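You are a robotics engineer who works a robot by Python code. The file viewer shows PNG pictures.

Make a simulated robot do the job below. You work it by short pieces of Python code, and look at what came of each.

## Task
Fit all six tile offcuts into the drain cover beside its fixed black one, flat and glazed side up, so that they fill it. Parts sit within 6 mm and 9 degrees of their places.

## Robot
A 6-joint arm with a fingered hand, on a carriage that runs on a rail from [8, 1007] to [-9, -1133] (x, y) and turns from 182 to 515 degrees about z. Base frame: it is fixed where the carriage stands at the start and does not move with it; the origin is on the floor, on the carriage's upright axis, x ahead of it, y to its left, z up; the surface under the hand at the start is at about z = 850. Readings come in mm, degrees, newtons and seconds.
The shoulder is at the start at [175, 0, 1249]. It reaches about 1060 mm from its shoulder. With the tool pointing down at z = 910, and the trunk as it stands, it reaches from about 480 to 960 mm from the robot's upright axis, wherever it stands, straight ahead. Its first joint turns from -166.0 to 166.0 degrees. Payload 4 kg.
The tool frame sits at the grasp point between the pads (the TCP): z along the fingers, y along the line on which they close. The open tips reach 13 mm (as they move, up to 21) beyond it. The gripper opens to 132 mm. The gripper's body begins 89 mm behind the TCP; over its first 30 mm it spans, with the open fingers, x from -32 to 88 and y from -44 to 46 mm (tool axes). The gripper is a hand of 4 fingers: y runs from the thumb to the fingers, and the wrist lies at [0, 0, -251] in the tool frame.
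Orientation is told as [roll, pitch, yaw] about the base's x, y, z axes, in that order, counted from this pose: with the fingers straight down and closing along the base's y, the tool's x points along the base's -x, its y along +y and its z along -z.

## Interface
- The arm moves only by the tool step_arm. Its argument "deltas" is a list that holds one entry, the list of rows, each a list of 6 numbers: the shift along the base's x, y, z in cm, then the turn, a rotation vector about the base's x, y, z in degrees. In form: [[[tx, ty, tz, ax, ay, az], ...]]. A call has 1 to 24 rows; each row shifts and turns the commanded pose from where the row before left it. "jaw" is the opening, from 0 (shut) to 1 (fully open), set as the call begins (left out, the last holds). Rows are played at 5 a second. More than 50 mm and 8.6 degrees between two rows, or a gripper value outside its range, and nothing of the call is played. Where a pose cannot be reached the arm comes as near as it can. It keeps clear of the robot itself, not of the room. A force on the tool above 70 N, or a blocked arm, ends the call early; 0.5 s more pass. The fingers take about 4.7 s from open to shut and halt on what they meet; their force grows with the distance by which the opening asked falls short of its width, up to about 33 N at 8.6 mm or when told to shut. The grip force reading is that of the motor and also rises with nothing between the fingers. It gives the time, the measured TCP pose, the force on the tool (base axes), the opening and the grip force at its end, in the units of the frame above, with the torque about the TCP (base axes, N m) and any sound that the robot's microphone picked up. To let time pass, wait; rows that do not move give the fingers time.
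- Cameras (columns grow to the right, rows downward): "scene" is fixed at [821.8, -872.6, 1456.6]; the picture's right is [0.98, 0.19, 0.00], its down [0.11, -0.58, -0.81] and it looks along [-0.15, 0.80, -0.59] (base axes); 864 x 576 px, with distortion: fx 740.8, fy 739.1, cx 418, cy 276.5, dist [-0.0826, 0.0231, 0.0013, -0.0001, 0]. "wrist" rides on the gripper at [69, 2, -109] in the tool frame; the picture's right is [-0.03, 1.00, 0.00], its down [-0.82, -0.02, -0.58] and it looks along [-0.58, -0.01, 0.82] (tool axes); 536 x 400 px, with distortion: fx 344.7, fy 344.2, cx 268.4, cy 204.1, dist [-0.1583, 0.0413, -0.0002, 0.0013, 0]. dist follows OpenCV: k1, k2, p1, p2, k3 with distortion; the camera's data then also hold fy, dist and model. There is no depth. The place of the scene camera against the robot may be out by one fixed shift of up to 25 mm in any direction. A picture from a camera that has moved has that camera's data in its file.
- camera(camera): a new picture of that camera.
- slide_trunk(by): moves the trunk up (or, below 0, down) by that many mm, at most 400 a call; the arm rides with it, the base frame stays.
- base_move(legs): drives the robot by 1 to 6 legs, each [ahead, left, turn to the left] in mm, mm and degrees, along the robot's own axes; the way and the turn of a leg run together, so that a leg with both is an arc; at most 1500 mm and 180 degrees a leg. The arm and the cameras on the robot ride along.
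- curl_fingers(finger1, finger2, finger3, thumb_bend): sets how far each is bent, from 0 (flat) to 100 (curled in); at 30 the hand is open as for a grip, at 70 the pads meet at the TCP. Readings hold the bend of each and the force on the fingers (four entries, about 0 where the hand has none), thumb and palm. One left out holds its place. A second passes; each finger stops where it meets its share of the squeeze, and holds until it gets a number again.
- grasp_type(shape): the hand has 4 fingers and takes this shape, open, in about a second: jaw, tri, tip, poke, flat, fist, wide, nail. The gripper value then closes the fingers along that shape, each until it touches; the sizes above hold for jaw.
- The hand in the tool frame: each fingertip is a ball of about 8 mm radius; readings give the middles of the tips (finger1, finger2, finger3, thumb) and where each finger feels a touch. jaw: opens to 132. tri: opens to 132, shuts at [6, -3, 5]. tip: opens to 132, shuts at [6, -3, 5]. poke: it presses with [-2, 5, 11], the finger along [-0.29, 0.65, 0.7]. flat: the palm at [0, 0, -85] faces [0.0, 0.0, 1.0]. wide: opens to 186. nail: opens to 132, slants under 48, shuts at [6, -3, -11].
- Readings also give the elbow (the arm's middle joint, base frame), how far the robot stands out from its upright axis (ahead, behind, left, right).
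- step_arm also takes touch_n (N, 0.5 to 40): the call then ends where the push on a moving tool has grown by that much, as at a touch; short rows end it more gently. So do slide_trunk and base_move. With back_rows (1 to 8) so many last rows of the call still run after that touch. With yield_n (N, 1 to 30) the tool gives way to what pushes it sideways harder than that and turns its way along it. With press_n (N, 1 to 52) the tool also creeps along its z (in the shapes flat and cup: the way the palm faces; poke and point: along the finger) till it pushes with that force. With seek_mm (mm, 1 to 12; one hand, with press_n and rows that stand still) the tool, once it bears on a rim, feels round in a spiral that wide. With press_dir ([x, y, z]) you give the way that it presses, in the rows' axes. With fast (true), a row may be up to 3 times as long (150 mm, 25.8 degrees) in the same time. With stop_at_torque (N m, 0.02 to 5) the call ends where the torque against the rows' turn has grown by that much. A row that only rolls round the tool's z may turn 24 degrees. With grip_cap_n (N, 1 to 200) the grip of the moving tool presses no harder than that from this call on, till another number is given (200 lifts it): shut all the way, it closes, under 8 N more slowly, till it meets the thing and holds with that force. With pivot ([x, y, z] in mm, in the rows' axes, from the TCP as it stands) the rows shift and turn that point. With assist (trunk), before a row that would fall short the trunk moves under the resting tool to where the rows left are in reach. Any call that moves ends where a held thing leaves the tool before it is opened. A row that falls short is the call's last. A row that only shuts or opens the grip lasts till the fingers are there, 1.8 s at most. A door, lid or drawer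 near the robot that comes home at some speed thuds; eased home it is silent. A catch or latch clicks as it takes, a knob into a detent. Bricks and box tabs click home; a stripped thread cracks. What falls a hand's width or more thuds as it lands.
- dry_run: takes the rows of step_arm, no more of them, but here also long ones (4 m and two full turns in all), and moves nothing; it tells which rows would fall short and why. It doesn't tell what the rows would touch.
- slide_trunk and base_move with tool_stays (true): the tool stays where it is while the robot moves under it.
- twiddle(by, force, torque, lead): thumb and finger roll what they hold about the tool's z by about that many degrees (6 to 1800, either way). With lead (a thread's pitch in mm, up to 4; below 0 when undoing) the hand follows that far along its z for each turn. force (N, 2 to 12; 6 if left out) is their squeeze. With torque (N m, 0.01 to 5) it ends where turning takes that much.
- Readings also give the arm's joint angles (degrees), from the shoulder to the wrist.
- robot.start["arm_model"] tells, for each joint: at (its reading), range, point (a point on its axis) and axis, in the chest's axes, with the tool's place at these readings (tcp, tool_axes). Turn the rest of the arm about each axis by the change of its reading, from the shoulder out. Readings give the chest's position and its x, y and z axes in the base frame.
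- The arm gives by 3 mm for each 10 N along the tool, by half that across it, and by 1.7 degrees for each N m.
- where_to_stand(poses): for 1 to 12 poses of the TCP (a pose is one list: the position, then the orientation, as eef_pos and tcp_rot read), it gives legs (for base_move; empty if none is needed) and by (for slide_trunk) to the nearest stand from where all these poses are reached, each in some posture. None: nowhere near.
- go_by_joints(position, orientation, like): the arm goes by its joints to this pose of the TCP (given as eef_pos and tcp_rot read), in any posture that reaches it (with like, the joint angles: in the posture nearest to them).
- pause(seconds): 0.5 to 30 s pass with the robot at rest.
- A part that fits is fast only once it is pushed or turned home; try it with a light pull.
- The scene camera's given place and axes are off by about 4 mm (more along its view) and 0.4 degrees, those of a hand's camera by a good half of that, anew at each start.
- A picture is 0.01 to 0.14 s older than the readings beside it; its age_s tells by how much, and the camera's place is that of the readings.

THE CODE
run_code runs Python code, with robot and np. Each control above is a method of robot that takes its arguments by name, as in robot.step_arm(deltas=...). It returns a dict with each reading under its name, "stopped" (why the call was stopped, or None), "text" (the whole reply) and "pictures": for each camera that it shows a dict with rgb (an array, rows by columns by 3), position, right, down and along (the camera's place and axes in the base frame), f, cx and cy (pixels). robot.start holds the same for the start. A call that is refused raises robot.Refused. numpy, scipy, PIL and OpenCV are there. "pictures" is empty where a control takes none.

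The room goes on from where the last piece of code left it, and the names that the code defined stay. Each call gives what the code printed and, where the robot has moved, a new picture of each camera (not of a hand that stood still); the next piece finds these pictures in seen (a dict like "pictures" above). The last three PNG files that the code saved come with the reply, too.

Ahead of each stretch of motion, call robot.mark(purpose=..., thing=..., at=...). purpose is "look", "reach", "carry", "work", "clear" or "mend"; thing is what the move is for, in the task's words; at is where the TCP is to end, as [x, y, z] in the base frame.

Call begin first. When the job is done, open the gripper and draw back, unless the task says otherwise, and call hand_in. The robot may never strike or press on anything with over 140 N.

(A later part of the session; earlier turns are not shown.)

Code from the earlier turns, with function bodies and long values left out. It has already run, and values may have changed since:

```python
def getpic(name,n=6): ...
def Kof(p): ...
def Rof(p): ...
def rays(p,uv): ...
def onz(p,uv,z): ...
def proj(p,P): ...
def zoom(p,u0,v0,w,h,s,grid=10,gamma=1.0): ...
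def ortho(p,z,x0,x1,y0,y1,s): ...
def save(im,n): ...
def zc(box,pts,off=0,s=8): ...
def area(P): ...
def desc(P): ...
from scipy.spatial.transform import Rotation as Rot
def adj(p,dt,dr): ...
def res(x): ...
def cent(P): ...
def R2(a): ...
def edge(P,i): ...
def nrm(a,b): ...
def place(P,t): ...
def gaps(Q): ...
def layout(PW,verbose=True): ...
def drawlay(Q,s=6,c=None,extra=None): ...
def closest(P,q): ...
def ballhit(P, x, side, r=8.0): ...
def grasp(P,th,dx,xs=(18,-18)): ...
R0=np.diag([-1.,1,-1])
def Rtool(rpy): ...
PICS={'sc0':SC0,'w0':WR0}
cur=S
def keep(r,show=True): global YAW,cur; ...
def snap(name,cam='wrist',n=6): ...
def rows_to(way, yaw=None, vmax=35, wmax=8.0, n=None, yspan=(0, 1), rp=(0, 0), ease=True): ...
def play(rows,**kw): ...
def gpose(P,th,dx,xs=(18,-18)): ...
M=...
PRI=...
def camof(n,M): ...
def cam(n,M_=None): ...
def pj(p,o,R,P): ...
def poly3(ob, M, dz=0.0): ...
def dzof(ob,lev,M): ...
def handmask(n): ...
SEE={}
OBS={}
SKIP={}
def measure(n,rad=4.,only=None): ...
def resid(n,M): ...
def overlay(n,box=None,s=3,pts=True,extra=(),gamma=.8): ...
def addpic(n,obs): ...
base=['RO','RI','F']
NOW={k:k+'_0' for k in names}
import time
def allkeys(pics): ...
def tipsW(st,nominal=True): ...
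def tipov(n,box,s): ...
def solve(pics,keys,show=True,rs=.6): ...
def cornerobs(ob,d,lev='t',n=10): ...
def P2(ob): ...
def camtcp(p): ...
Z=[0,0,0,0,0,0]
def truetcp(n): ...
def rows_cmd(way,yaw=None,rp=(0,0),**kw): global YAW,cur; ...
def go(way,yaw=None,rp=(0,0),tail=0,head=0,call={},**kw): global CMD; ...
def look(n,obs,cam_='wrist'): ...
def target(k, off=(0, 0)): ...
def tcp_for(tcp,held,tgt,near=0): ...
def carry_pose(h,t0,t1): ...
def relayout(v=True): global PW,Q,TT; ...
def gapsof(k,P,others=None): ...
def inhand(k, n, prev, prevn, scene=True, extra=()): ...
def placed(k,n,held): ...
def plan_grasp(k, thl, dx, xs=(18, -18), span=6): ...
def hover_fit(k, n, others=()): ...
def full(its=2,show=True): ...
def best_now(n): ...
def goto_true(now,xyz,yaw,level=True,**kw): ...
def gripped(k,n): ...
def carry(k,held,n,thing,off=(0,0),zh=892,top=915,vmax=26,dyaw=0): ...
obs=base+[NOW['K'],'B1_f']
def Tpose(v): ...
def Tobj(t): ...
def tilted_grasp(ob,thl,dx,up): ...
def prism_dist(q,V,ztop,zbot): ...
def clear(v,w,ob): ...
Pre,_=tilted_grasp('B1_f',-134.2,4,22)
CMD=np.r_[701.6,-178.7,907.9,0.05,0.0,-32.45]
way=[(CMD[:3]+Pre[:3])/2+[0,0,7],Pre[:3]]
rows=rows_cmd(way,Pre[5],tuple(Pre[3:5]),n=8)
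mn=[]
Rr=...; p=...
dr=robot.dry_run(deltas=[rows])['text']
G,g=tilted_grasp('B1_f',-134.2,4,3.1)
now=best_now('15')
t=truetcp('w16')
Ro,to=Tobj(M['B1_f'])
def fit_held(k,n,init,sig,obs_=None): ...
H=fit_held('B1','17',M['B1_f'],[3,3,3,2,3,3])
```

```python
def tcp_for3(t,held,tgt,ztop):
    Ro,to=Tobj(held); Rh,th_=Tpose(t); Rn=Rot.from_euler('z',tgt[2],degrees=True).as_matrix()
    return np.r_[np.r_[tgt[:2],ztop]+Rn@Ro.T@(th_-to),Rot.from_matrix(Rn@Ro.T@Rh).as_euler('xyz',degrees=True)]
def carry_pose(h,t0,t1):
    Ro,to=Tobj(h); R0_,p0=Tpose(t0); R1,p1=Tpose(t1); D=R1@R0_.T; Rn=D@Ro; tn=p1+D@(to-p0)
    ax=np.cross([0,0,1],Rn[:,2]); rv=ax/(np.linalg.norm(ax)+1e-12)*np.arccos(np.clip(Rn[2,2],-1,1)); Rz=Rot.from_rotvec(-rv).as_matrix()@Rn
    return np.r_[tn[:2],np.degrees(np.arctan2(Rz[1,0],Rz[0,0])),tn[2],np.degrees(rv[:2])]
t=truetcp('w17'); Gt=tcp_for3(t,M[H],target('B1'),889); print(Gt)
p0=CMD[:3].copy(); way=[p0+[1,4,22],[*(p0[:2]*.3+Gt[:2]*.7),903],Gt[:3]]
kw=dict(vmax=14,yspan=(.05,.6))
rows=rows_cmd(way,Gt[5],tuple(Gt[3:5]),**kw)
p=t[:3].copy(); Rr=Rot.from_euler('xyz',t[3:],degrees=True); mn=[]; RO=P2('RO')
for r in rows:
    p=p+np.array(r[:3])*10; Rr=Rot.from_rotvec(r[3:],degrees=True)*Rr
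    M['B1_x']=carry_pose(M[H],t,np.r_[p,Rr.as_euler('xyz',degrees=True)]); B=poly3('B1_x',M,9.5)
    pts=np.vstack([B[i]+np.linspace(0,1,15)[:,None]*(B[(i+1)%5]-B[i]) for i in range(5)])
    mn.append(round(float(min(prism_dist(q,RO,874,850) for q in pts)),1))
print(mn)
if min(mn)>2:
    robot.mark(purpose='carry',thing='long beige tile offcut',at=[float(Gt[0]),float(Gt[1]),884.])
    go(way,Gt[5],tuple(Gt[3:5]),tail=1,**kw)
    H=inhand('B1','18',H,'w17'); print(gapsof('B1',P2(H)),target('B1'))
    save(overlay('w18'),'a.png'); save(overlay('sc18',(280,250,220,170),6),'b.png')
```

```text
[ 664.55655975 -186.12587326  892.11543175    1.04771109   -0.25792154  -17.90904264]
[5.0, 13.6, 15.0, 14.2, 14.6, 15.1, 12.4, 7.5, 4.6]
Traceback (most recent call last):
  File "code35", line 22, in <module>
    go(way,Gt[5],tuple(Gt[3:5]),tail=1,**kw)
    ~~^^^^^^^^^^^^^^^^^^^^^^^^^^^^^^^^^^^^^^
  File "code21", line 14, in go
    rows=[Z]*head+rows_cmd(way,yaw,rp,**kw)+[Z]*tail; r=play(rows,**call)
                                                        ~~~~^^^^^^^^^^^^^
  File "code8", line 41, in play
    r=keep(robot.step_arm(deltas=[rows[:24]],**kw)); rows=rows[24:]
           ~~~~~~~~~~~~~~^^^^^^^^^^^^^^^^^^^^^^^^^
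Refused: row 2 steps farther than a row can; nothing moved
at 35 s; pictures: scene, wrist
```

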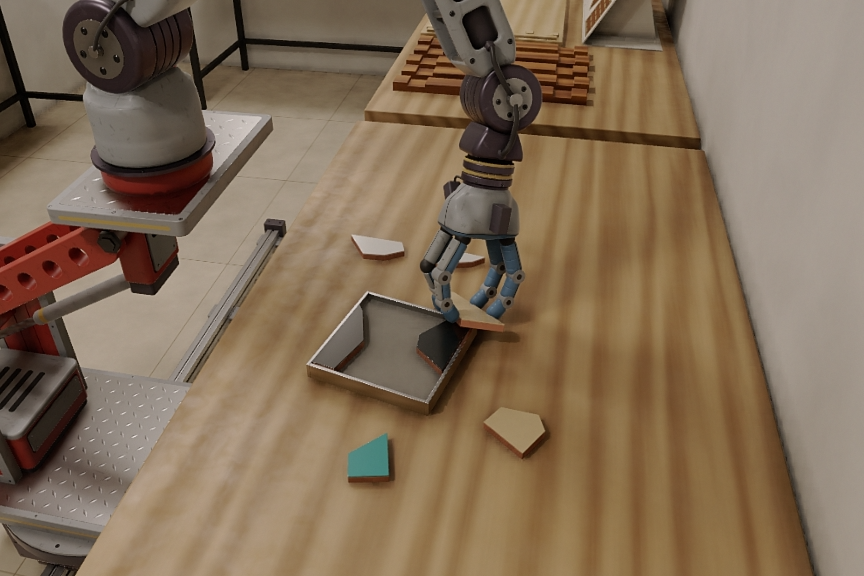

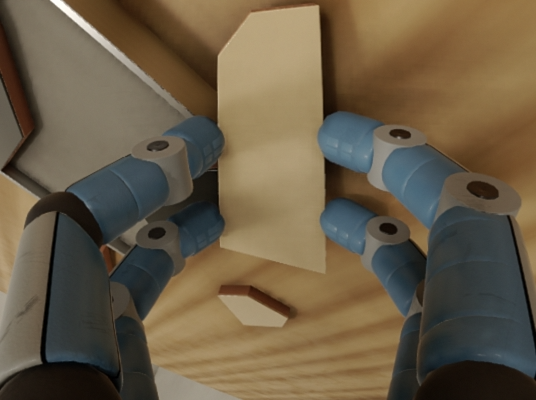

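```python
go(way,Gt[5],(0.6,-0.1),tail=1,vmax=13,wmax=5.5,yspan=(.05,.65))
H=inhand('B1','18',H,'w17'); print(gapsof('B1',P2(H)),target('B1'))
save(overlay('w18'),'a.png'); save(overlay('sc18',(280,250,220,170),6),'b.png')
```

```text
{'clock': 37.7, 'stopped': None, 'eef_pos': [665.1, -187.7, 891.6], 'tcp_rot': [0.6, -0.4, -18.1], 'wrist_force': [-0.4, 0.4, -1.5], 'width': 34.7, 'finger_force': 9.9, 'bend': [60.0, 58.0, 59.0, 61.0], 'finger forces': [8.2, 8.5, 9.0, 0.0, 8.8, 0.0], 'fingertips': [[18.1, 25.1, 4.6], [-17.9, 28.8, 5.2], [-18.0, -25.7, 5.3], [18.5, -23.0, 4.9]], 'joint angles': [25.0, 32.7, 0.0, 124.2, 1.5, 22.8, -98.4]}
   extra {'touch': [[18.4, 20.4, 6.5], [-18.6, 23.5, 7.0], [-19.5, -21.0, 5.3], [18.2, -18.9, 5.2]], "joints allow a turn about the tool's z of": [270.0, -70.0]}
CMD [ 664.56 -186.13  892.12    0.6    -0.1   -17.91]
ew18 [0.65, -0.05, 0.16, 0.02, 0.05, 0.05]
B1_h18 [661.89, -183.23, 115.71, 888.5, -0.83, 0.21] +- [0.08, 0.09, 0.08, 0.16, 0.29, 0.2]
{'w18': (514, 0.35), 'sc18': (722, 0.18)}
true [ 665.51 -186.31  891.63    0.54   -0.24  -18.05] err [ 0.95 -0.18 -0.49 -0.06 -0.14 -0.14]
{'RI3': [1.3, 1.2], 'RI0': [2.5, 2.5], 'F0': [1.5, 1.4], 'K4': [4.1, 3.8], 'W14': [2.2, 2.1]} [ 660.90985737 -183.12854922  115.79484804]
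at 38 s; pictures: scene, wrist, a.png, b.png
```

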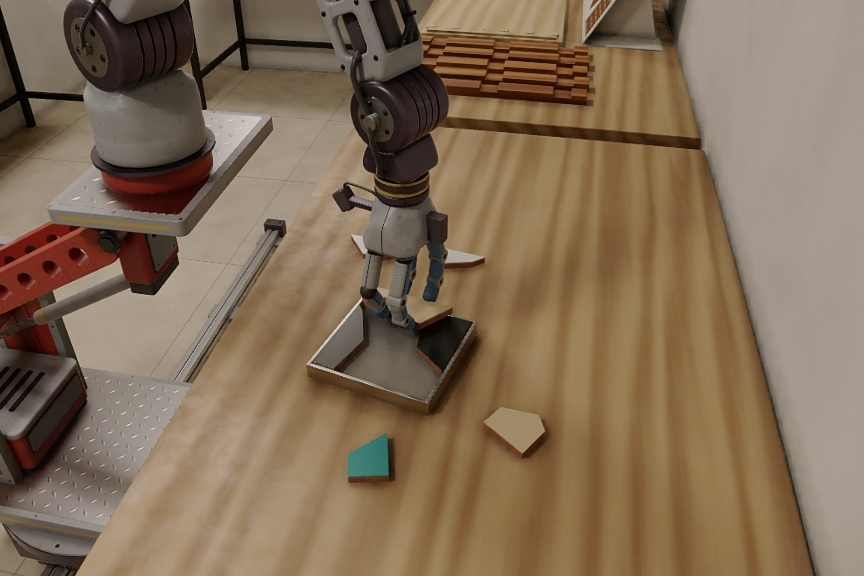

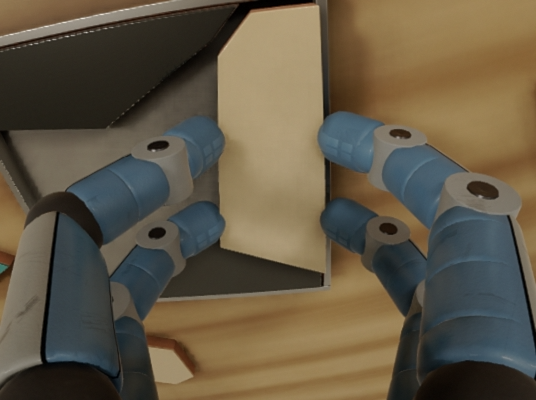

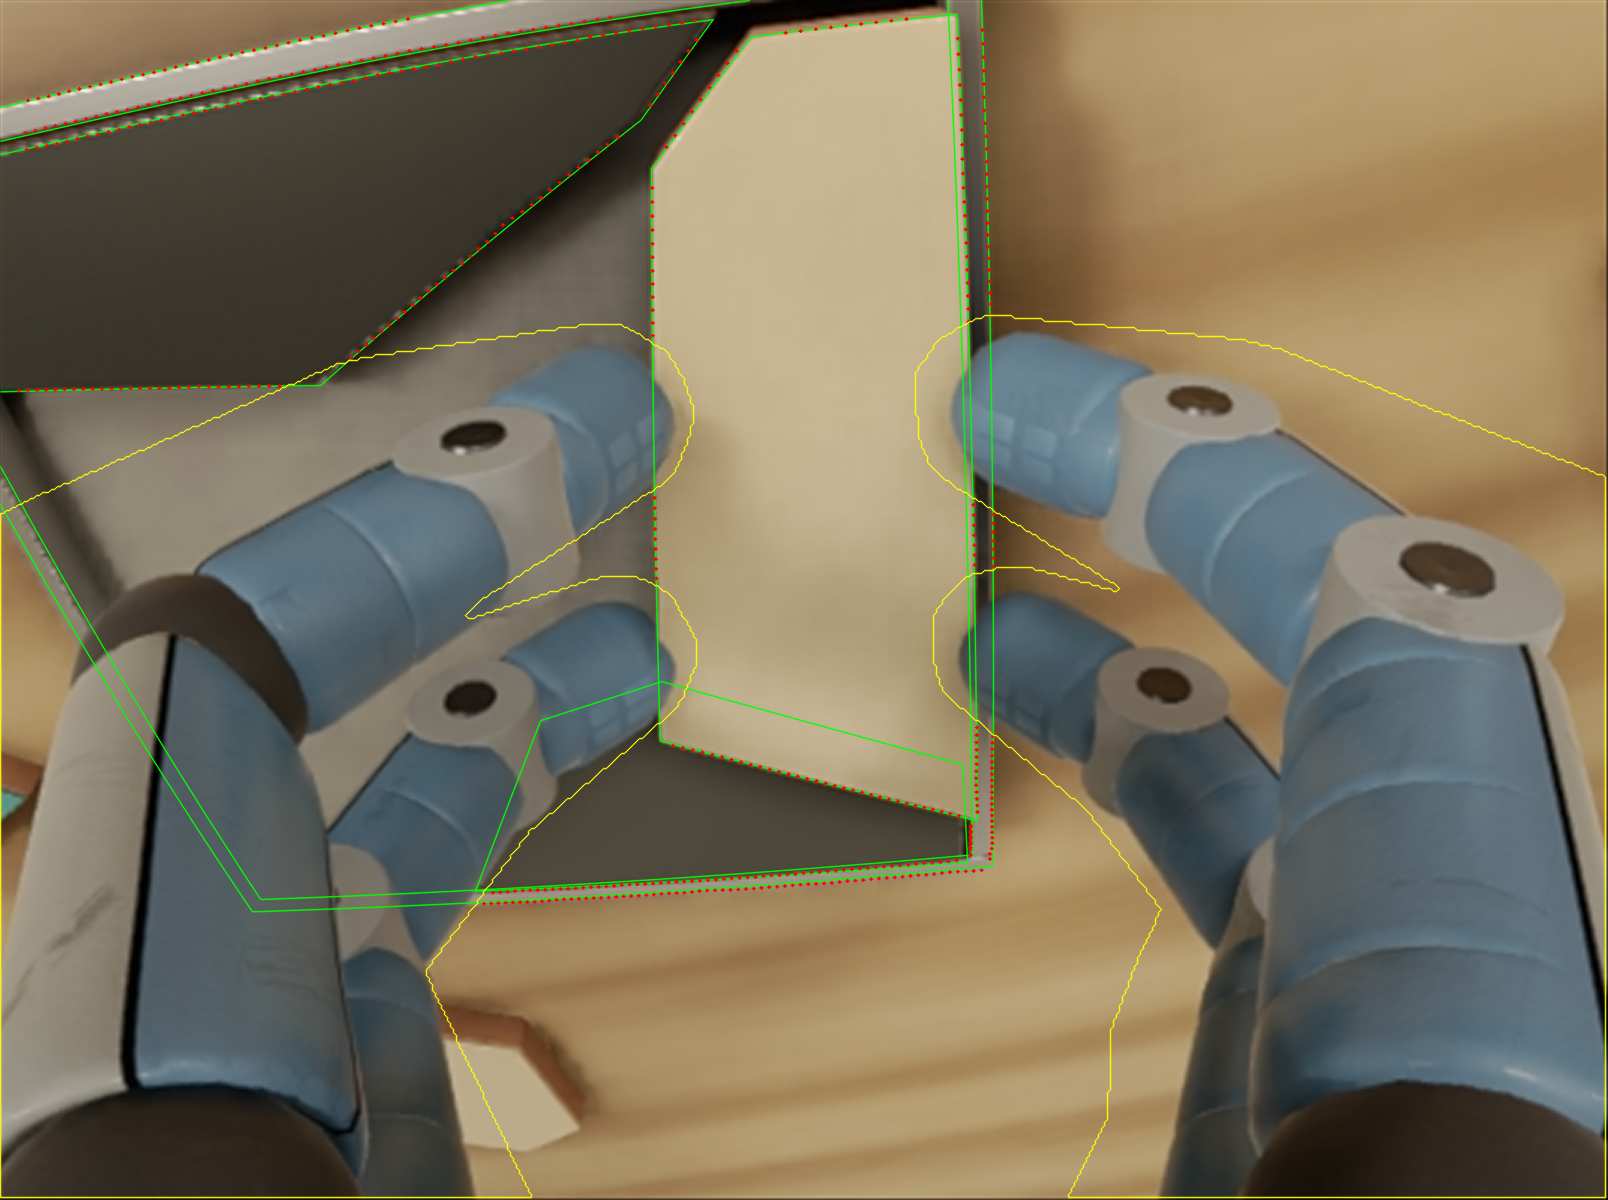

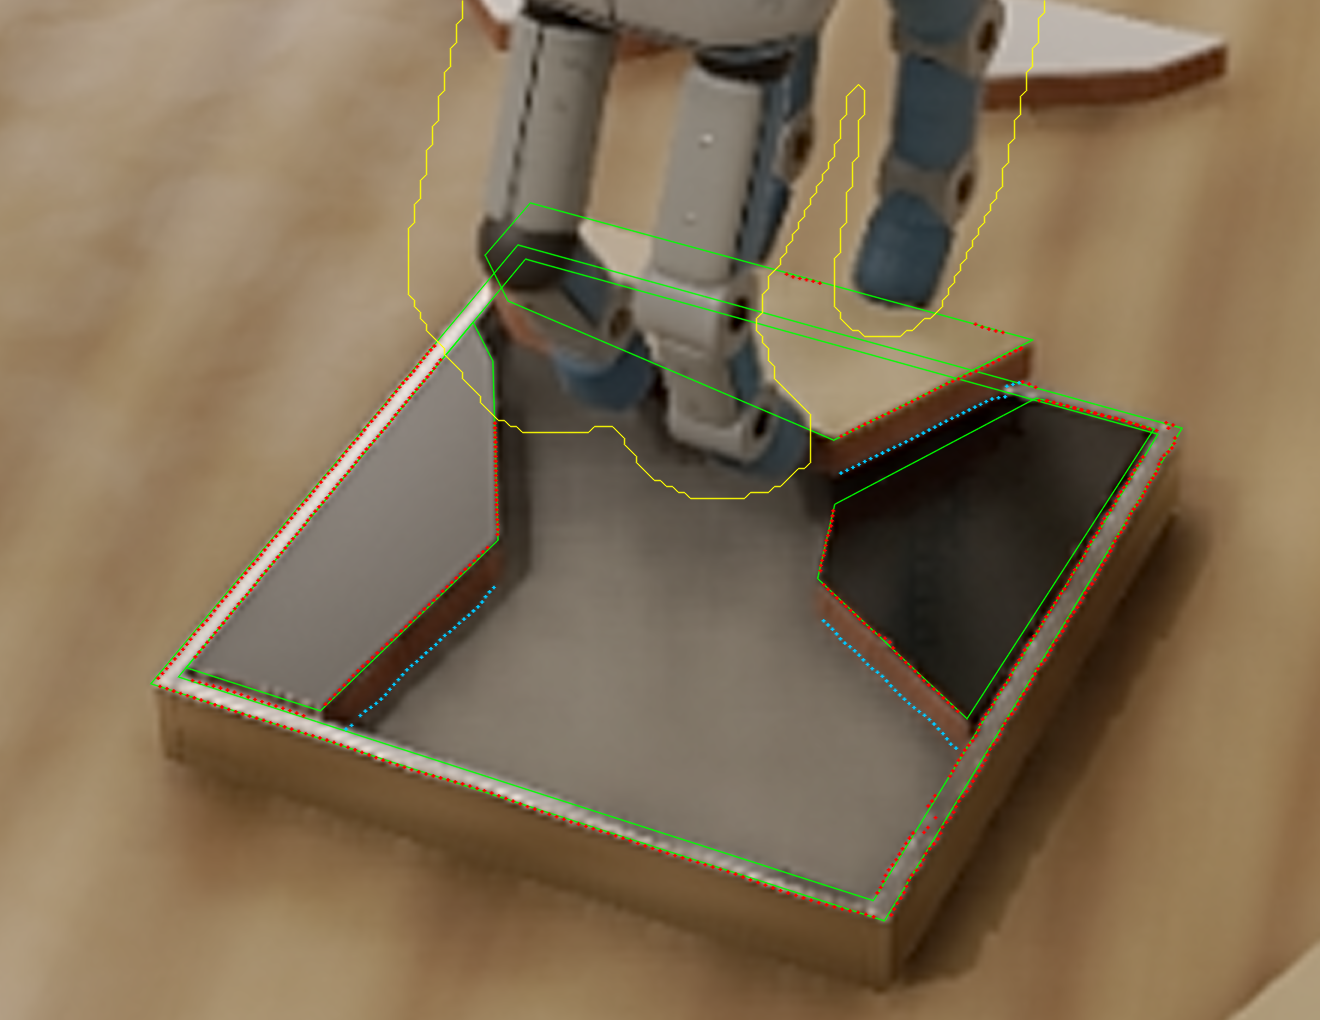

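```python
def lower(dxy,dz1,dz2,dyaw=0,tn=1.5):
    # first part corrects sideways, second part goes straight down to a light touch
    global CMD
    n1=max(1,int(round(dz1/2))); n2=max(1,int(round(dz2/1.0)))
    rows=[[dxy[0]/n1/10,dxy[1]/n1/10,-dz1/n1/10,0,0,dyaw/n1]]*n1+[[0,0,-dz2/n2/10,0,0,0]]*n2
    z0=cur['eef_pos'][2]; r=play([list(map(float,x)) for x in rows],touch_n=tn)
    CMD=CMD+[dxy[0],dxy[1],(r['eef_pos'][2]-z0) if r['stopped'] else -dz1-dz2,0,0,dyaw]
lower((-.8,.1),5,5,.1)
H=inhand('B1','19',H,'w18'); print(gapsof('B1',P2(H)),cur['moment']); print(poly3(H,M,9.5)[:,2])
save(np.hstack([overlay('w19',(170,0,190,300),4),zoom(PICS['w19'],170,0,190,300,4,20,.6)]),'a.png')
```

```text
{'clock': 39.6, 'stopped': "stopped in row 7: the force on the tool changed by as much as was asked; the commanded pose now lies on the row's line, as far along as the tool got", 'eef_pos': [662.7, -187.8, 883.8], 'tcp_rot': [0.4, -0.3, -18.1], 'wrist_force': [-0.3, -0.7, 0.5], 'width': 34.7, 'finger_force': 10.9, 'bend': [60.0, 58.0, 59.0, 60.0], 'finger forces': [9.2, 8.8, 9.0, 0.0, 9.1, 0.0], 'fingertips': [[18.1, 25.1, 4.6], [-17.9, 28.8, 5.2], [-18.0, -25.7, 5.3], [18.5, -23.0, 4.9]], 'joint angles': [25.1, 33.5, 0.0, 124.6, 1.6, 21.6, -98.6]}
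   extra {'touch': [[17.8, 19.2, 7.0], [-18.7, 23.5, 6.5], [-19.8, -20.9, 4.4], [18.5, -17.3, 5.6]], "joints allow a turn about the tool's z of": [270.0, -70.0], 'stopped in row 7': "the force on the tool changed by as much as was asked; the commanded pose now lies on the row's line, as far along as the tool got"}
ew19 [-0.26, -0.3, 0.05, 0.03, -0.02, 0.05]
B1_h19 [658.65, -185.78, 115.68, 881.17, -1.09, -0.01] +- [0.12, 0.1, 0.09, 0.17, 0.31, 0.22]
{'w19': (500, 0.32), 'sc19': (693, 0.22)}
true [ 662.59 -188.94  884.1     0.55   -0.27  -18.12] err [-1.17 -2.92 -0.22 -0.05 -0.17 -0.31]
{'RI3': [4.5, 4.4], 'RI0': [-0.0, -0.1], 'F0': [2.3, 2.2], 'K4': [0.0, -0.2], 'W14': [-1.4, -1.6]} [0.0, 0.01, 0.0]
[872.33290339 871.58874819 871.06473734 871.44063462 871.71607191]
at 40 s; pictures: scene, wrist, a.png
```

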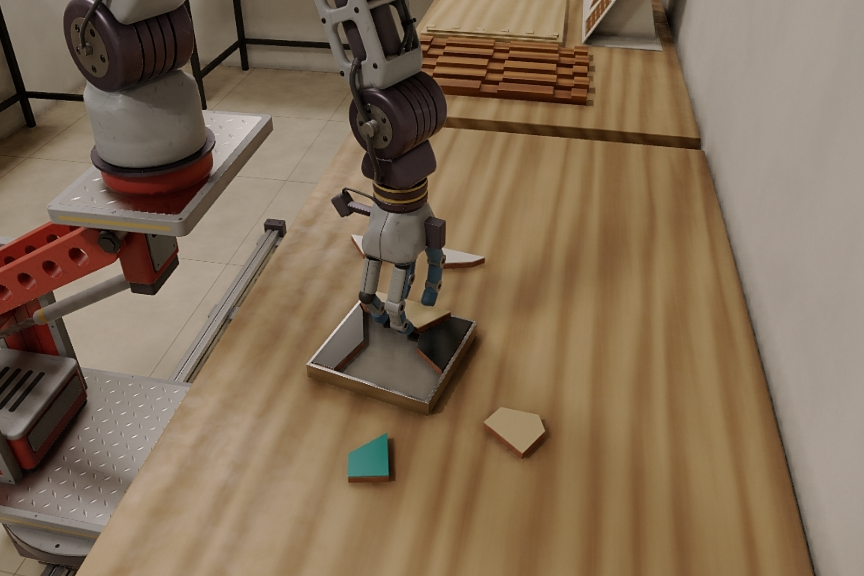

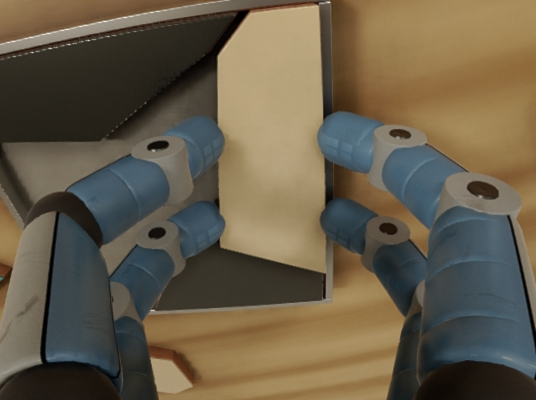

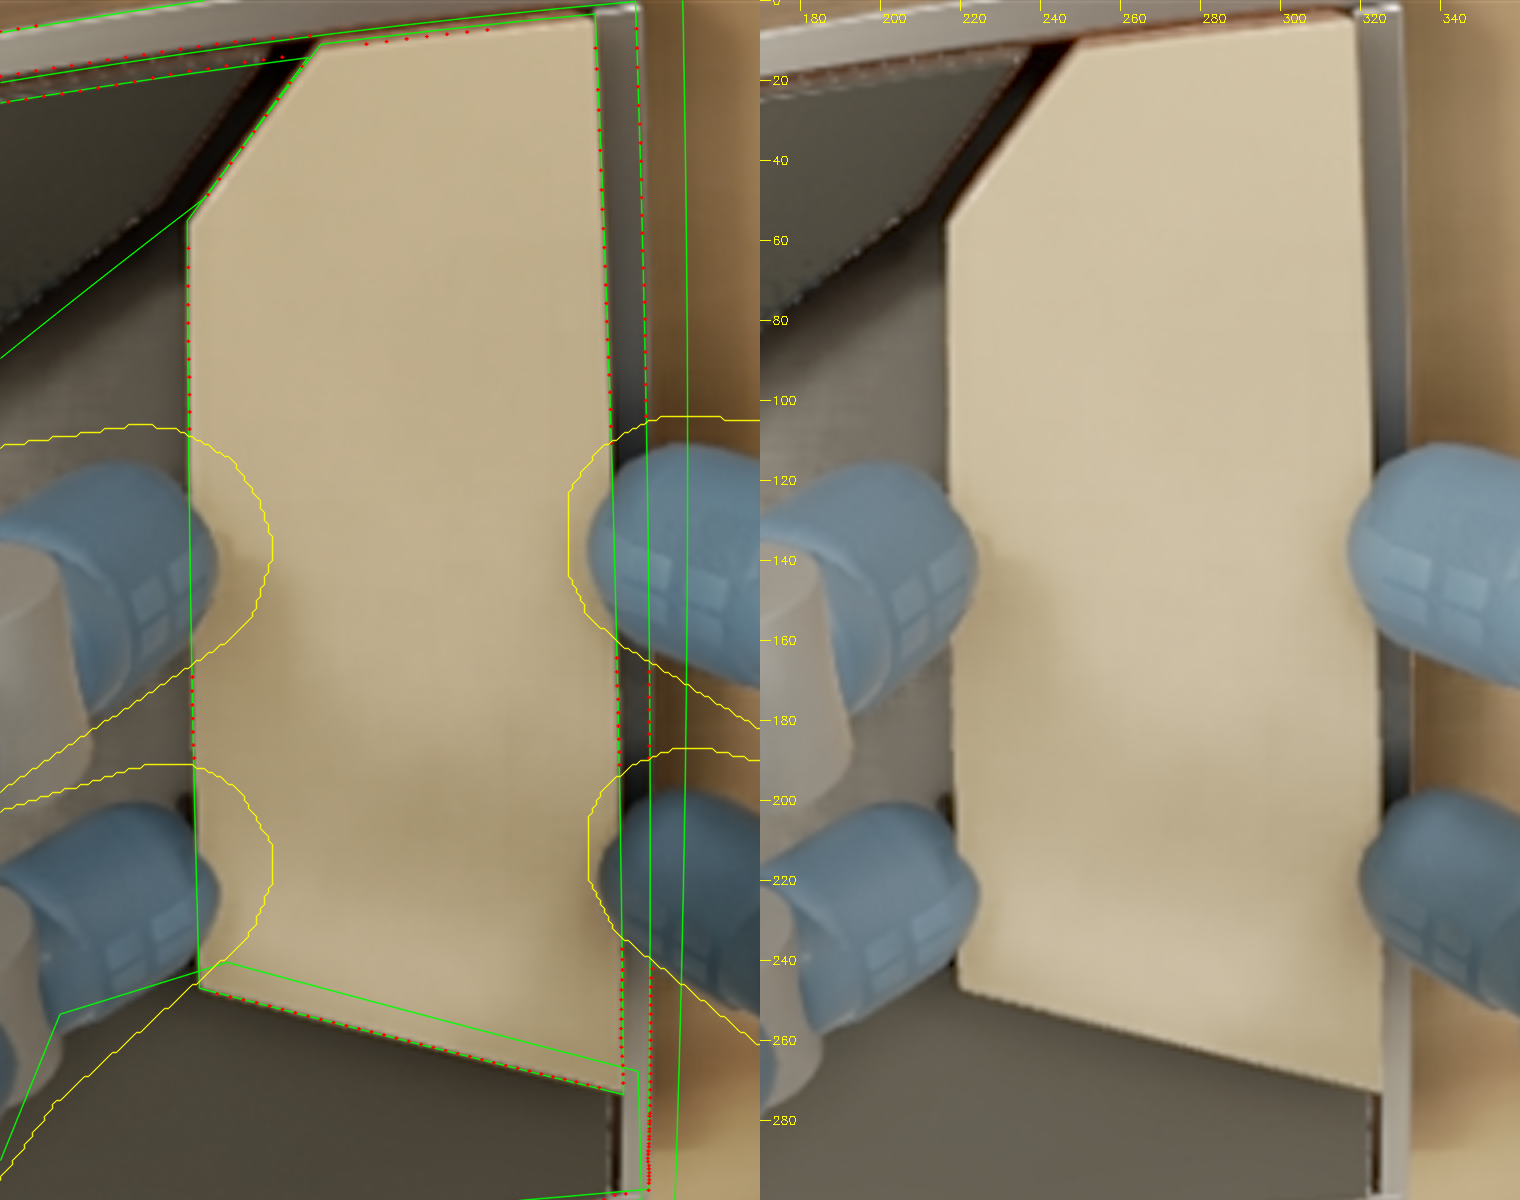

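```python
def robust_cam(n,static,span=3.0,step=1.5):
    # try several starts for the hand's pose and keep the one that explains most edge points
    best=None; R=Rof(PICS[n]); Rt=Rtool(PICS[n]['st']['tcp_rot']); held=[o for o in SEE[n] if o not in static]; res_=[]
    for a in np.arange(-span,span+.01,step):
        for b in np.arange(-span,span+.01,step):
            M['e'+n]=np.r_[R.T@(Rt@np.array([a,b,0])),0,0,0]
            for rad in(3,2):
                if HOOK: HOOK()
                measure(n,rad); OBS[n]=[e for e in OBS[n] if e[0] in static]
                if OBS[n]: solve([n],['e'+n],False,rad/3)
            e,w=resid(n,M); sc=np.exp(-(e/.5)**2).sum(); res_.append((round(sc),M['e'+n][:3].round(1).tolist()))
            if best is None or sc>best[0]: best=(sc,M['e'+n].copy())
    M['e'+n]=best[1]; print(sorted(res_,reverse=True)[::4])
def inhand(k,n,prev,prevn,new=True):
    global HOOK
    ob=k+'_h'+n; st=base+[o for o in NOW.values() if '_in' in o]; ps=['w'+n,'sc'+n]
    if new: look('w'+n,st+[ob]); look('sc'+n,st+[ob],'scene'); SKIP['sc'+n]={('F',3,'g'),('F',3,'b'),('RI',1,'t')}
    def HOOK(): M[ob]=carry_pose(M[prev],truetcp(prevn),truetcp('w'+n))
    robust_cam('w'+n,st); HOOK()
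    for rad in(3,2.5):
        PRI[ob]=(carry_pose(M[prev],truetcp(prevn),truetcp('w'+n)),np.r_[1.5,1.5,1,.3,.4,.4])
        for q in ps: measure(q,rad if q[0]=='w' else 2)
        solve(ps,['ew'+n,ob],rad<3,rad/4)
    print('true',truetcp('w'+n).round(2),'err',(truetcp('w'+n)-CMD).round(2)); return ob
t=time.time(); H=inhand('B1','19','B1_h18','w18',False); print(gapsof('B1',P2(H)),time.time()-t); print(poly3(H,M,9.5)[:,2])
save(np.hstack([overlay('w19',(170,0,190,310),4),zoom(PICS['sc19'],380,270,100,155,8,20,.6)]),'a.png')
```

```text
[(189, [-0.2, -0.3, 0.1]), (160, [-0.6, -0.3, 0.2]), (150, [-0.0, 1.1, 0.9]), (137, [-0.6, -0.3, 0.1]), (106, [0.0, 0.9, 1.3]), (76, [0.3, 0.8, 1.2]), (46, [0.5, 0.7, 1.4])]
ew19 [-0.27, -0.3, 0.06, 0.03, -0.02, 0.05]
B1_h19 [658.64, -185.8, 115.67, 881.14, -1.1, -0.02] +- [0.12, 0.1, 0.09, 0.17, 0.31, 0.22]
{'w19': (507, 0.31), 'sc19': (693, 0.23)}
true [ 662.58 -188.96  884.09    0.55   -0.27  -18.12] err [-1.17 -2.93 -0.22 -0.05 -0.17 -0.31]
{'RI3': [4.5, 4.4], 'RI0': [-0.0, -0.1], 'F0': [2.3, 2.2], 'K4': [0.0, -0.3], 'W14': [-1.4, -1.6]} 3.1181704998016357
[872.32533598 871.58142599 871.01995097 871.39913507 871.68032485]
at 40 s; pictures: a.png
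```

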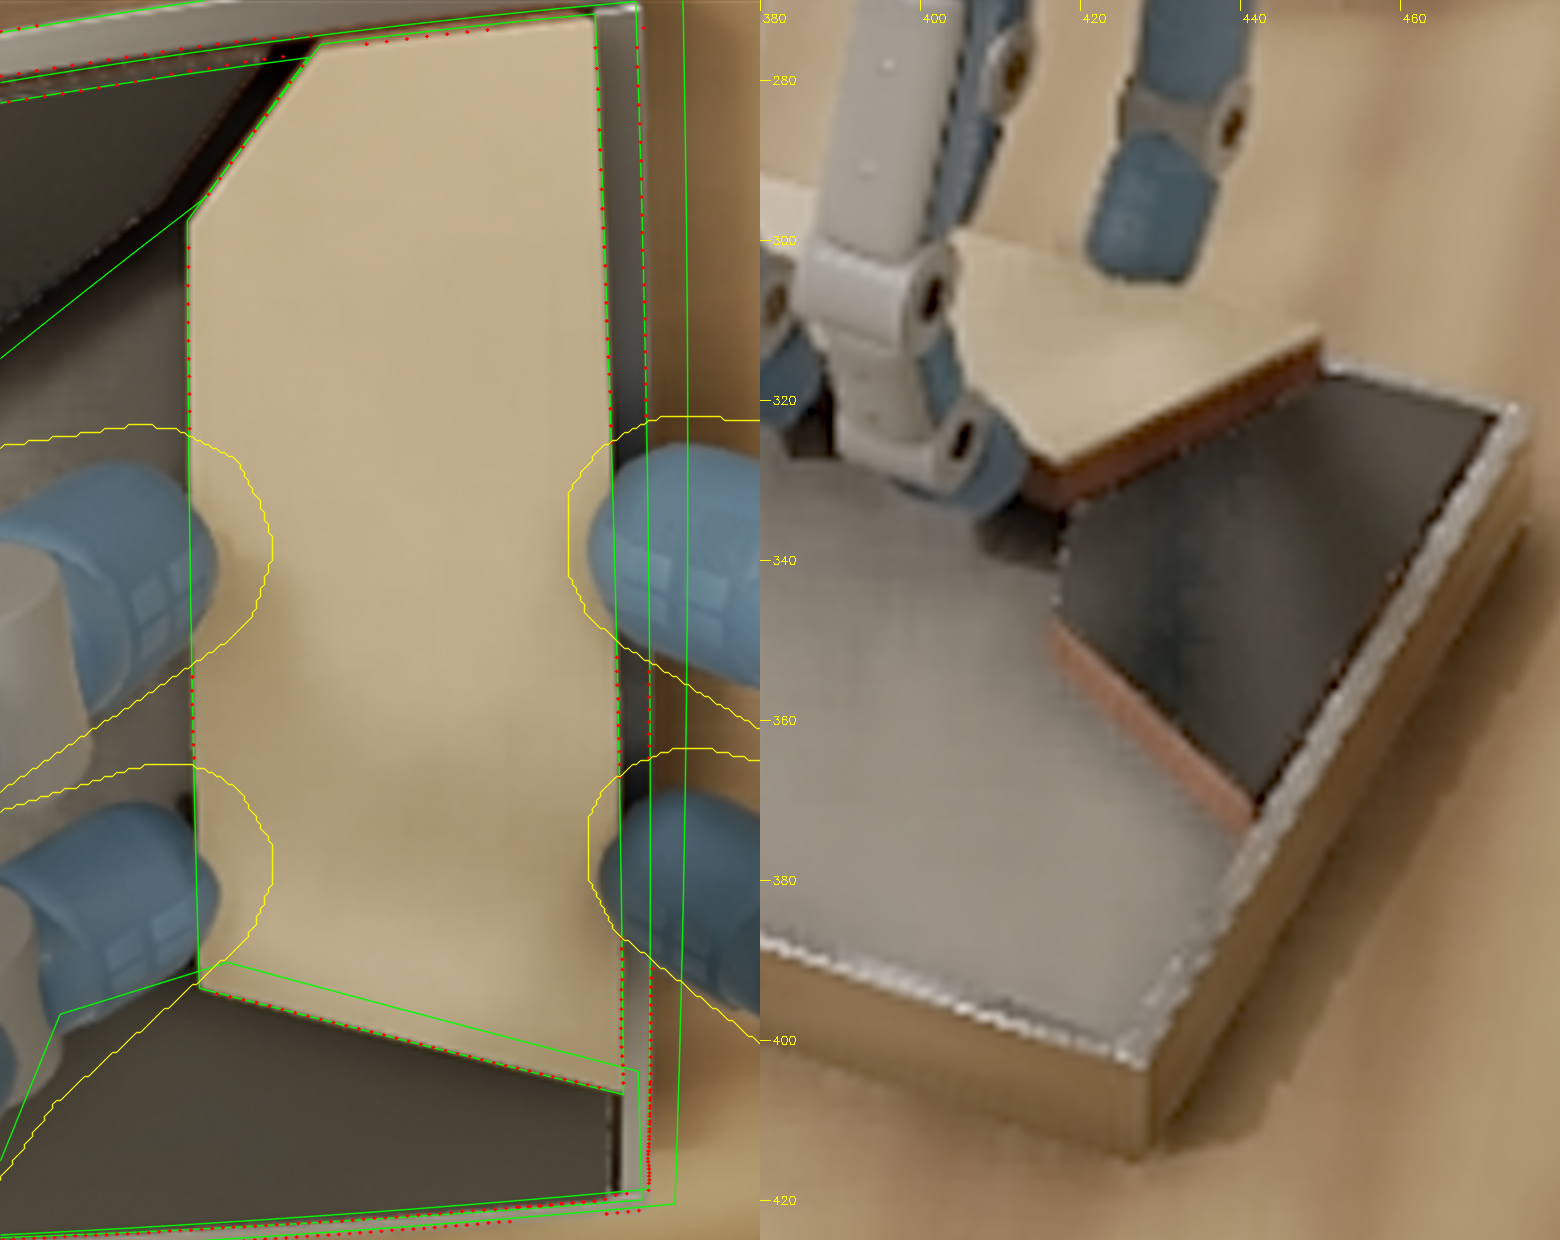

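```python
_rc=robust_cam
def robust_cam(n,static):
    PRI['e'+n]=(np.zeros(6),np.r_[3,3,3,.15,.15,.15]); _rc(n,static,4,1.0); PRI['e'+n]=(np.zeros(6),np.r_[1.5,1.5,1.5,.15,.15,.15])
H=inhand('B1','19','B1_h18','w18',False); print(gapsof('B1',P2(H))); print(poly3(H,M,9.5)[:,2])
def traycheck(n):
    s=M['tray'].copy(); k=OBS[n]; OBS[n]=[e for e in k if e[0] in base]; solve([n],['tray'],False); print('tray shift',n,(M['tray']-s).round(2)); M['tray']=s; OBS[n]=k
for n in('sc11','sc18','sc19'): traycheck(n)
print(camtcp(PICS['w18']),camtcp(PICS['w19']),PICS['w19']['age_s'])
save(overlay('w19'),'a.png')
```

```text
[(262, [2.4, -0.4, 0.3]), (222, [3.2, -0.0, -0.3]), (192, [-0.8, -0.3, 0.2]), (182, [-0.3, 0.6, 2.6]), (178, [-2.0, -0.6, 0.3]), (173, [-1.4, -0.3, 0.3]), (167, [-1.4, -1.5, -4.2]), (157, [2.8, -3.1, -2.2]), (151, [2.6, -1.8, -4.1]), (145, [1.7, -1.7, -4.4]), (142, [2.0, -3.1, -2.3]), (138, [2.5, 0.5, 2.2]), (134, [2.0, 0.4, 2.3]), (128, [-0.8, 2.5, 4.4]), (125, [-1.4, 0.5, 2.7]), (123, [-5.4, 0.8, 2.8]), (118, [1.9, -1.5, -3.2]), (111, [3.5, 2.4, 4.2]), (107, [-3.3, -2.8, -2.1]), (101, [-3.4, -0.2, -2.7]), (76, [0.5, -0.1, -2.4])]
ew19 [2.28, -0.39, 0.23, 0.06, 0.32, 0.05]
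B1_h19 [660.0, -182.77, 115.88, 880.85, -0.72, 0.16] +- [0.09, 0.09, 0.09, 0.18, 0.29, 0.21]
{'w19': (532, 0.22), 'sc19': (715, 0.2)}
true [ 663.67 -185.83  883.89    0.83   -0.25  -17.93] err [-0.09  0.2  -0.42  0.23 -0.15 -0.12]
{'RI3': [1.1, 1.4], 'RI0': [0.5, 0.5], 'F0': [3.2, 3.3], 'K4': [2.6, 2.4], 'W14': [1.8, 1.9]}
[871.70284987 871.1136309  871.09592794 871.35756667 871.51398896]
tray shift sc11 [ 0.03 -0.05  0.01]
tray shift sc18 [ 0.14 -0.2   0.04]
tray shift sc19 [ 0.04 -0.21  0.14]
(array([ 665.24359121, -187.01563462,  891.80420729]), array([  0.47274429,  -0.26098664, -18.03602027])) (array([ 662.94701698, -188.76405875,  884.35615301]), array([  0.53606494,  -0.30458623, -18.0686578 ])) 0.036
at 40 s; pictures: a.png
```

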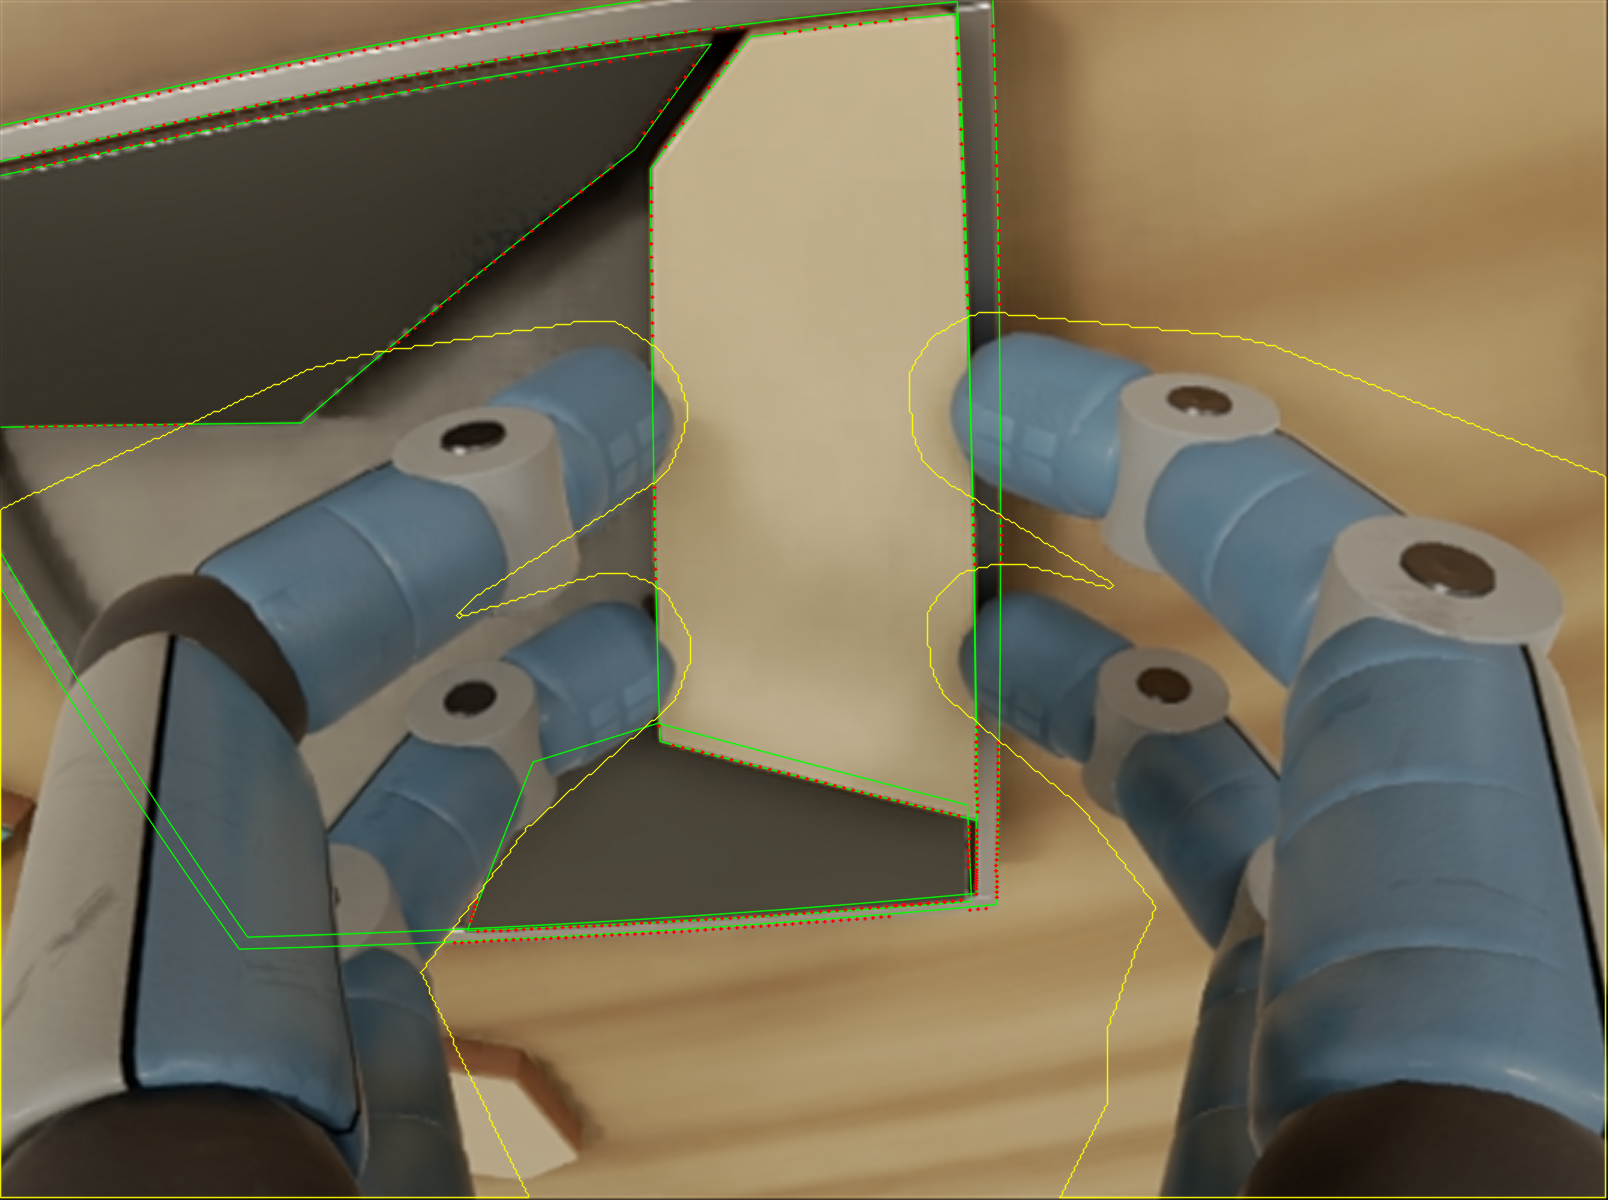

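```python
go([CMD[:3]+[.85,-.2,0]],CMD[5],tuple(CMD[3:5]),n=1,tail=1)
H=inhand('B1','20',H,'w19'); print(gapsof('B1',P2(H))); print(poly3(H,M,9.5)[:,2]); traycheck('sc20')
save(np.vstack([zoom(PICS['w19'],200,0,150,50,8,20,.6),zoom(PICS['w20'],200,0,150,50,8,20,.6)]),'a.png')
```

```text
{'clock': 40.3, 'stopped': None, 'eef_pos': [664.2, -188.2, 884.9], 'tcp_rot': [0.4, -0.3, -18.1], 'wrist_force': [0.0, 0.1, -0.1], 'width': 34.7, 'finger_force': 9.7, 'bend': [60.0, 58.0, 59.0, 60.0], 'finger forces': [8.6, 8.5, 9.0, 0.1, 9.1, 0.1], 'fingertips': [[18.1, 25.1, 4.6], [-17.9, 28.8, 5.2], [-18.0, -25.7, 5.3], [18.5, -23.0, 4.9]], 'joint angles': [25.1, 33.6, 0.0, 124.3, 1.5, 21.9, -98.5]}
   extra {'touch': [[17.4, 20.0, 6.4], [-19.5, 22.2, 7.0], [-19.2, -21.4, 4.6], [18.4, -17.9, 5.3]], "joints allow a turn about the tool's z of": [270.0, -70.0]}
CMD [ 664.61 -186.23  884.32    0.6    -0.1   -17.81]
[(238, [1.9, -0.1, -0.0]), (208, [2.7, 0.6, -0.7]), (184, [-1.3, 0.2, -0.2]), (173, [-0.8, 0.6, 2.3]), (168, [-1.9, 0.1, -0.1]), (165, [-1.8, -0.0, -0.2]), (161, [-2.0, -0.0, -0.0]), (155, [-1.5, 0.1, 1.1]), (150, [2.4, -2.6, -2.5]), (142, [3.1, 2.6, 3.7]), (138, [3.1, 2.6, 3.7]), (136, [-0.9, 0.9, 2.5]), (129, [1.7, -2.6, -2.6]), (126, [-1.7, -2.2, -2.6]), (122, [-3.0, -2.4, -2.5]), (118, [-2.7, -2.3, -2.5]), (116, [-3.2, -2.4, -2.5]), (113, [2.2, 2.5, 3.8]), (110, [-2.4, -2.1, -2.5]), (106, [0.9, -2.6, -2.6]), (86, [1.9, 1.3, 4.3])]
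ew20 [1.8, -0.02, -0.06, 0.03, 0.29, 0.11]
B1_h20 [661.22, -183.6, 115.84, 881.59, -0.8, 0.23] +- [0.09, 0.09, 0.09, 0.18, 0.29, 0.2]
{'w20': (517, 0.23), 'sc20': (706, 0.18)}
true [ 664.89 -186.66  884.63    0.81   -0.24  -17.94] err [ 0.28 -0.44  0.31  0.21 -0.14 -0.13]
{'RI3': [1.6, 1.9], 'RI0': [1.9, 1.9], 'F0': [1.7, 1.8], 'K4': [3.2, 3.0], 'W14': [1.5, 1.6]}
[872.46133697 871.77988778 871.84969599 872.14410749 872.31099786]
tray shift sc20 [ 0.07 -0.23  0.14]
at 40 s; pictures: scene, wrist, a.png
```

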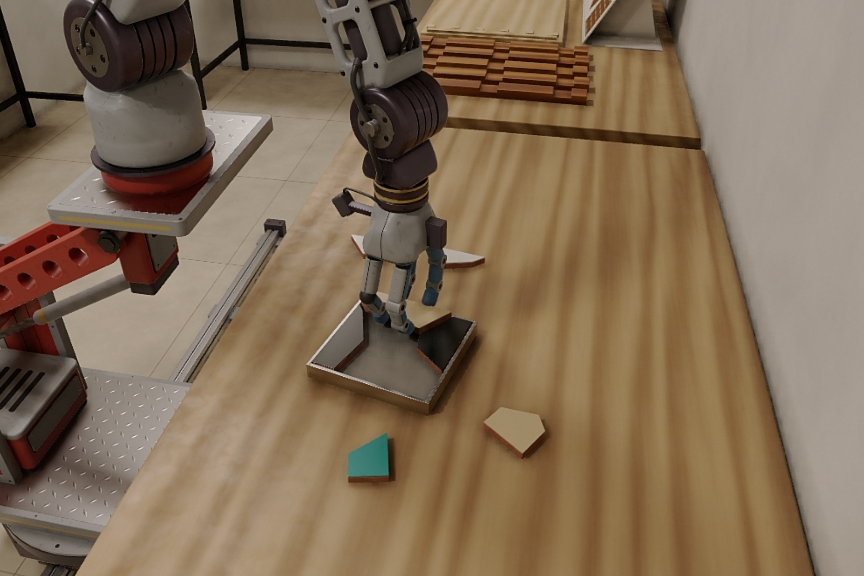

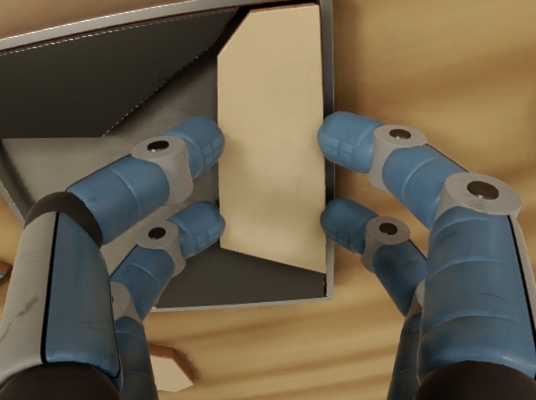

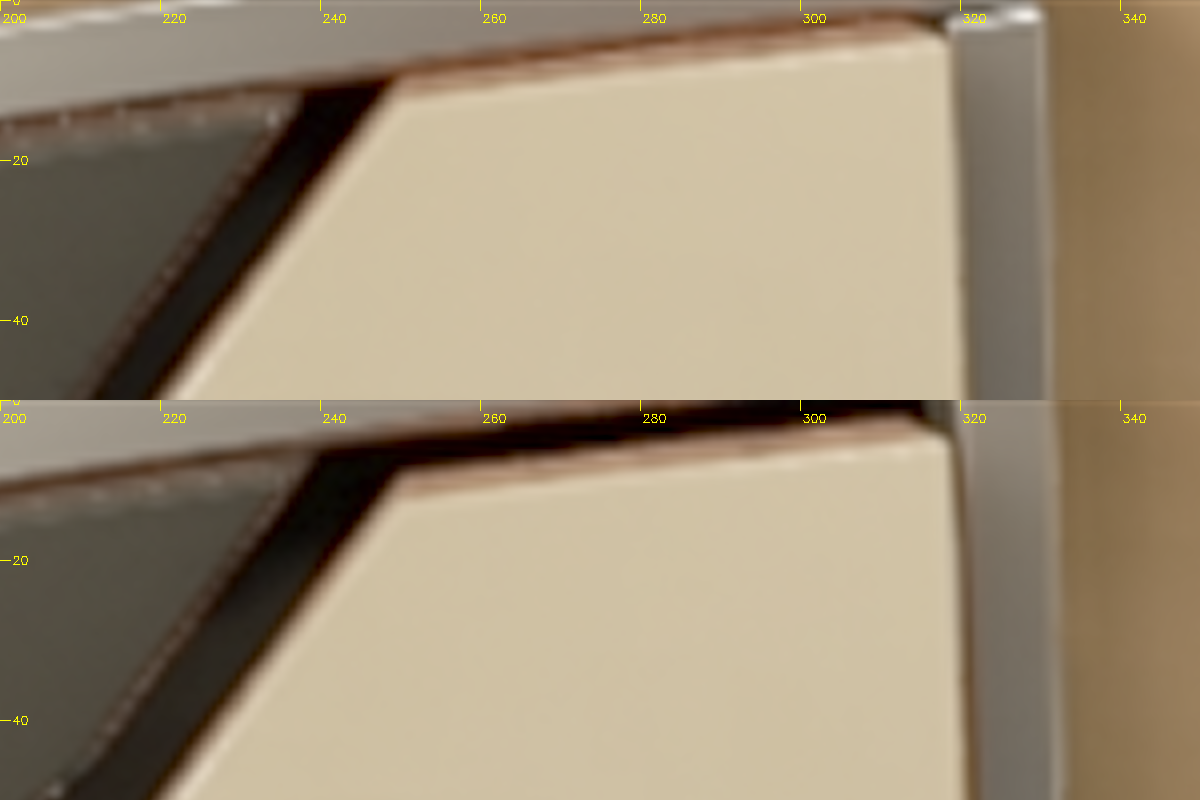

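```python
def placed(k,n,held,prevn):
    ob=k+'_in'+n; M[ob]=M[held][:3].copy(); NOW[k]=ob; obs=base+[o for o in NOW.values() if '_in' in o]
    look('w'+n,obs); look('sc'+n,obs,'scene'); SKIP['sc'+n]={('F',3,'g'),('F',3,'b'),('RI',1,'t')}; ps=['w'+n,'sc'+n]
    M['ew'+n]=M['ew'+prevn].copy(); PRI['ew'+n]=(M['ew'+prevn].copy(),np.r_[.3,.3,.3,.05,.05,.05])
    for rad in(5,3,2.5):
        for q in ps: measure(q,rad if q[0]=='w' else 2)
        solve(ps,[ob] if rad>4 else ['ew'+n,ob],rad<3,rad/4)
    print(gapsof(k,P2(ob)),target(k))
    s=M[ob].copy(); M[ob]=np.r_[s,M['zt'][0]+M['hf'][0]+M['h'][0],0,0]; print('free:',M[ob][3].round(2),end=' '); solve(ps,[ob],True,1); M[ob]=s
    PRI['ew'+n]=(np.zeros(6),np.r_[1.,1.,1.,.12,.12,.12])
    save(np.hstack([overlay('w'+n,(140,0,250,310),3),zoom(PICS['w'+n],140,0,250,310,3,20,.7)]),'a.png'); save(zoom(PICS['sc'+n],295,270,190,145,6,20,.7),'b.png'); return ob
robot.mark(purpose='clear',thing='long beige tile offcut',at=[float(v) for v in CMD[:3]])
play([Z]*3,jaw=52/132)
placed('B1','21',H,'20')
```

```text
{'clock': 41.9, 'stopped': None, 'eef_pos': [664.0, -188.2, 885.0], 'tcp_rot': [0.4, -0.3, -18.1], 'wrist_force': [-0.3, -0.3, -0.3], 'width': 51.9, 'finger_force': 0.1, 'bend': [54.0, 54.0, 54.0, 54.0], 'finger forces': [0.1, 0.0, 0.0, 0.0, 0.0, 0.1], 'fingertips': [[17.7, 34.3, 4.9], [-17.3, 33.3, 5.0], [-17.9, -34.6, 4.4], [17.3, -33.0, 5.1]], 'joint angles': [25.1, 33.5, 0.0, 124.3, 1.5, 21.9, -98.5]}
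   extra {'mean force': [-0.17, 0.0, 0.03], "joints allow a turn about the tool's z of": [270.0, -70.0]}
ew21 [1.98, -0.28, 0.11, 0.02, 0.31, 0.04]
B1_in21 [661.01, -183.55, 116.58] +- [0.09, 0.06, 0.07]
{'w21': (724, 0.28), 'sc21': (756, 0.24)}
{'RI3': [0.9, 2.6], 'RI0': [1.4, 1.7], 'F0': [1.8, 2.6], 'K4': [2.6, 2.6], 'W14': [1.0, 2.0]} [ 660.90985737 -183.12854922  115.79484804]
free: 873.9 B1_in21 [660.94, -183.54, 116.59, 874.25, 0.29, 0.04] +- [0.08, 0.04, 0.07, 0.18, 0.41, 0.25]
{'w21': (724, 0.25), 'sc21': (756, 0.22)}
at 42 s; pictures: scene, wrist, a.png, b.png
```

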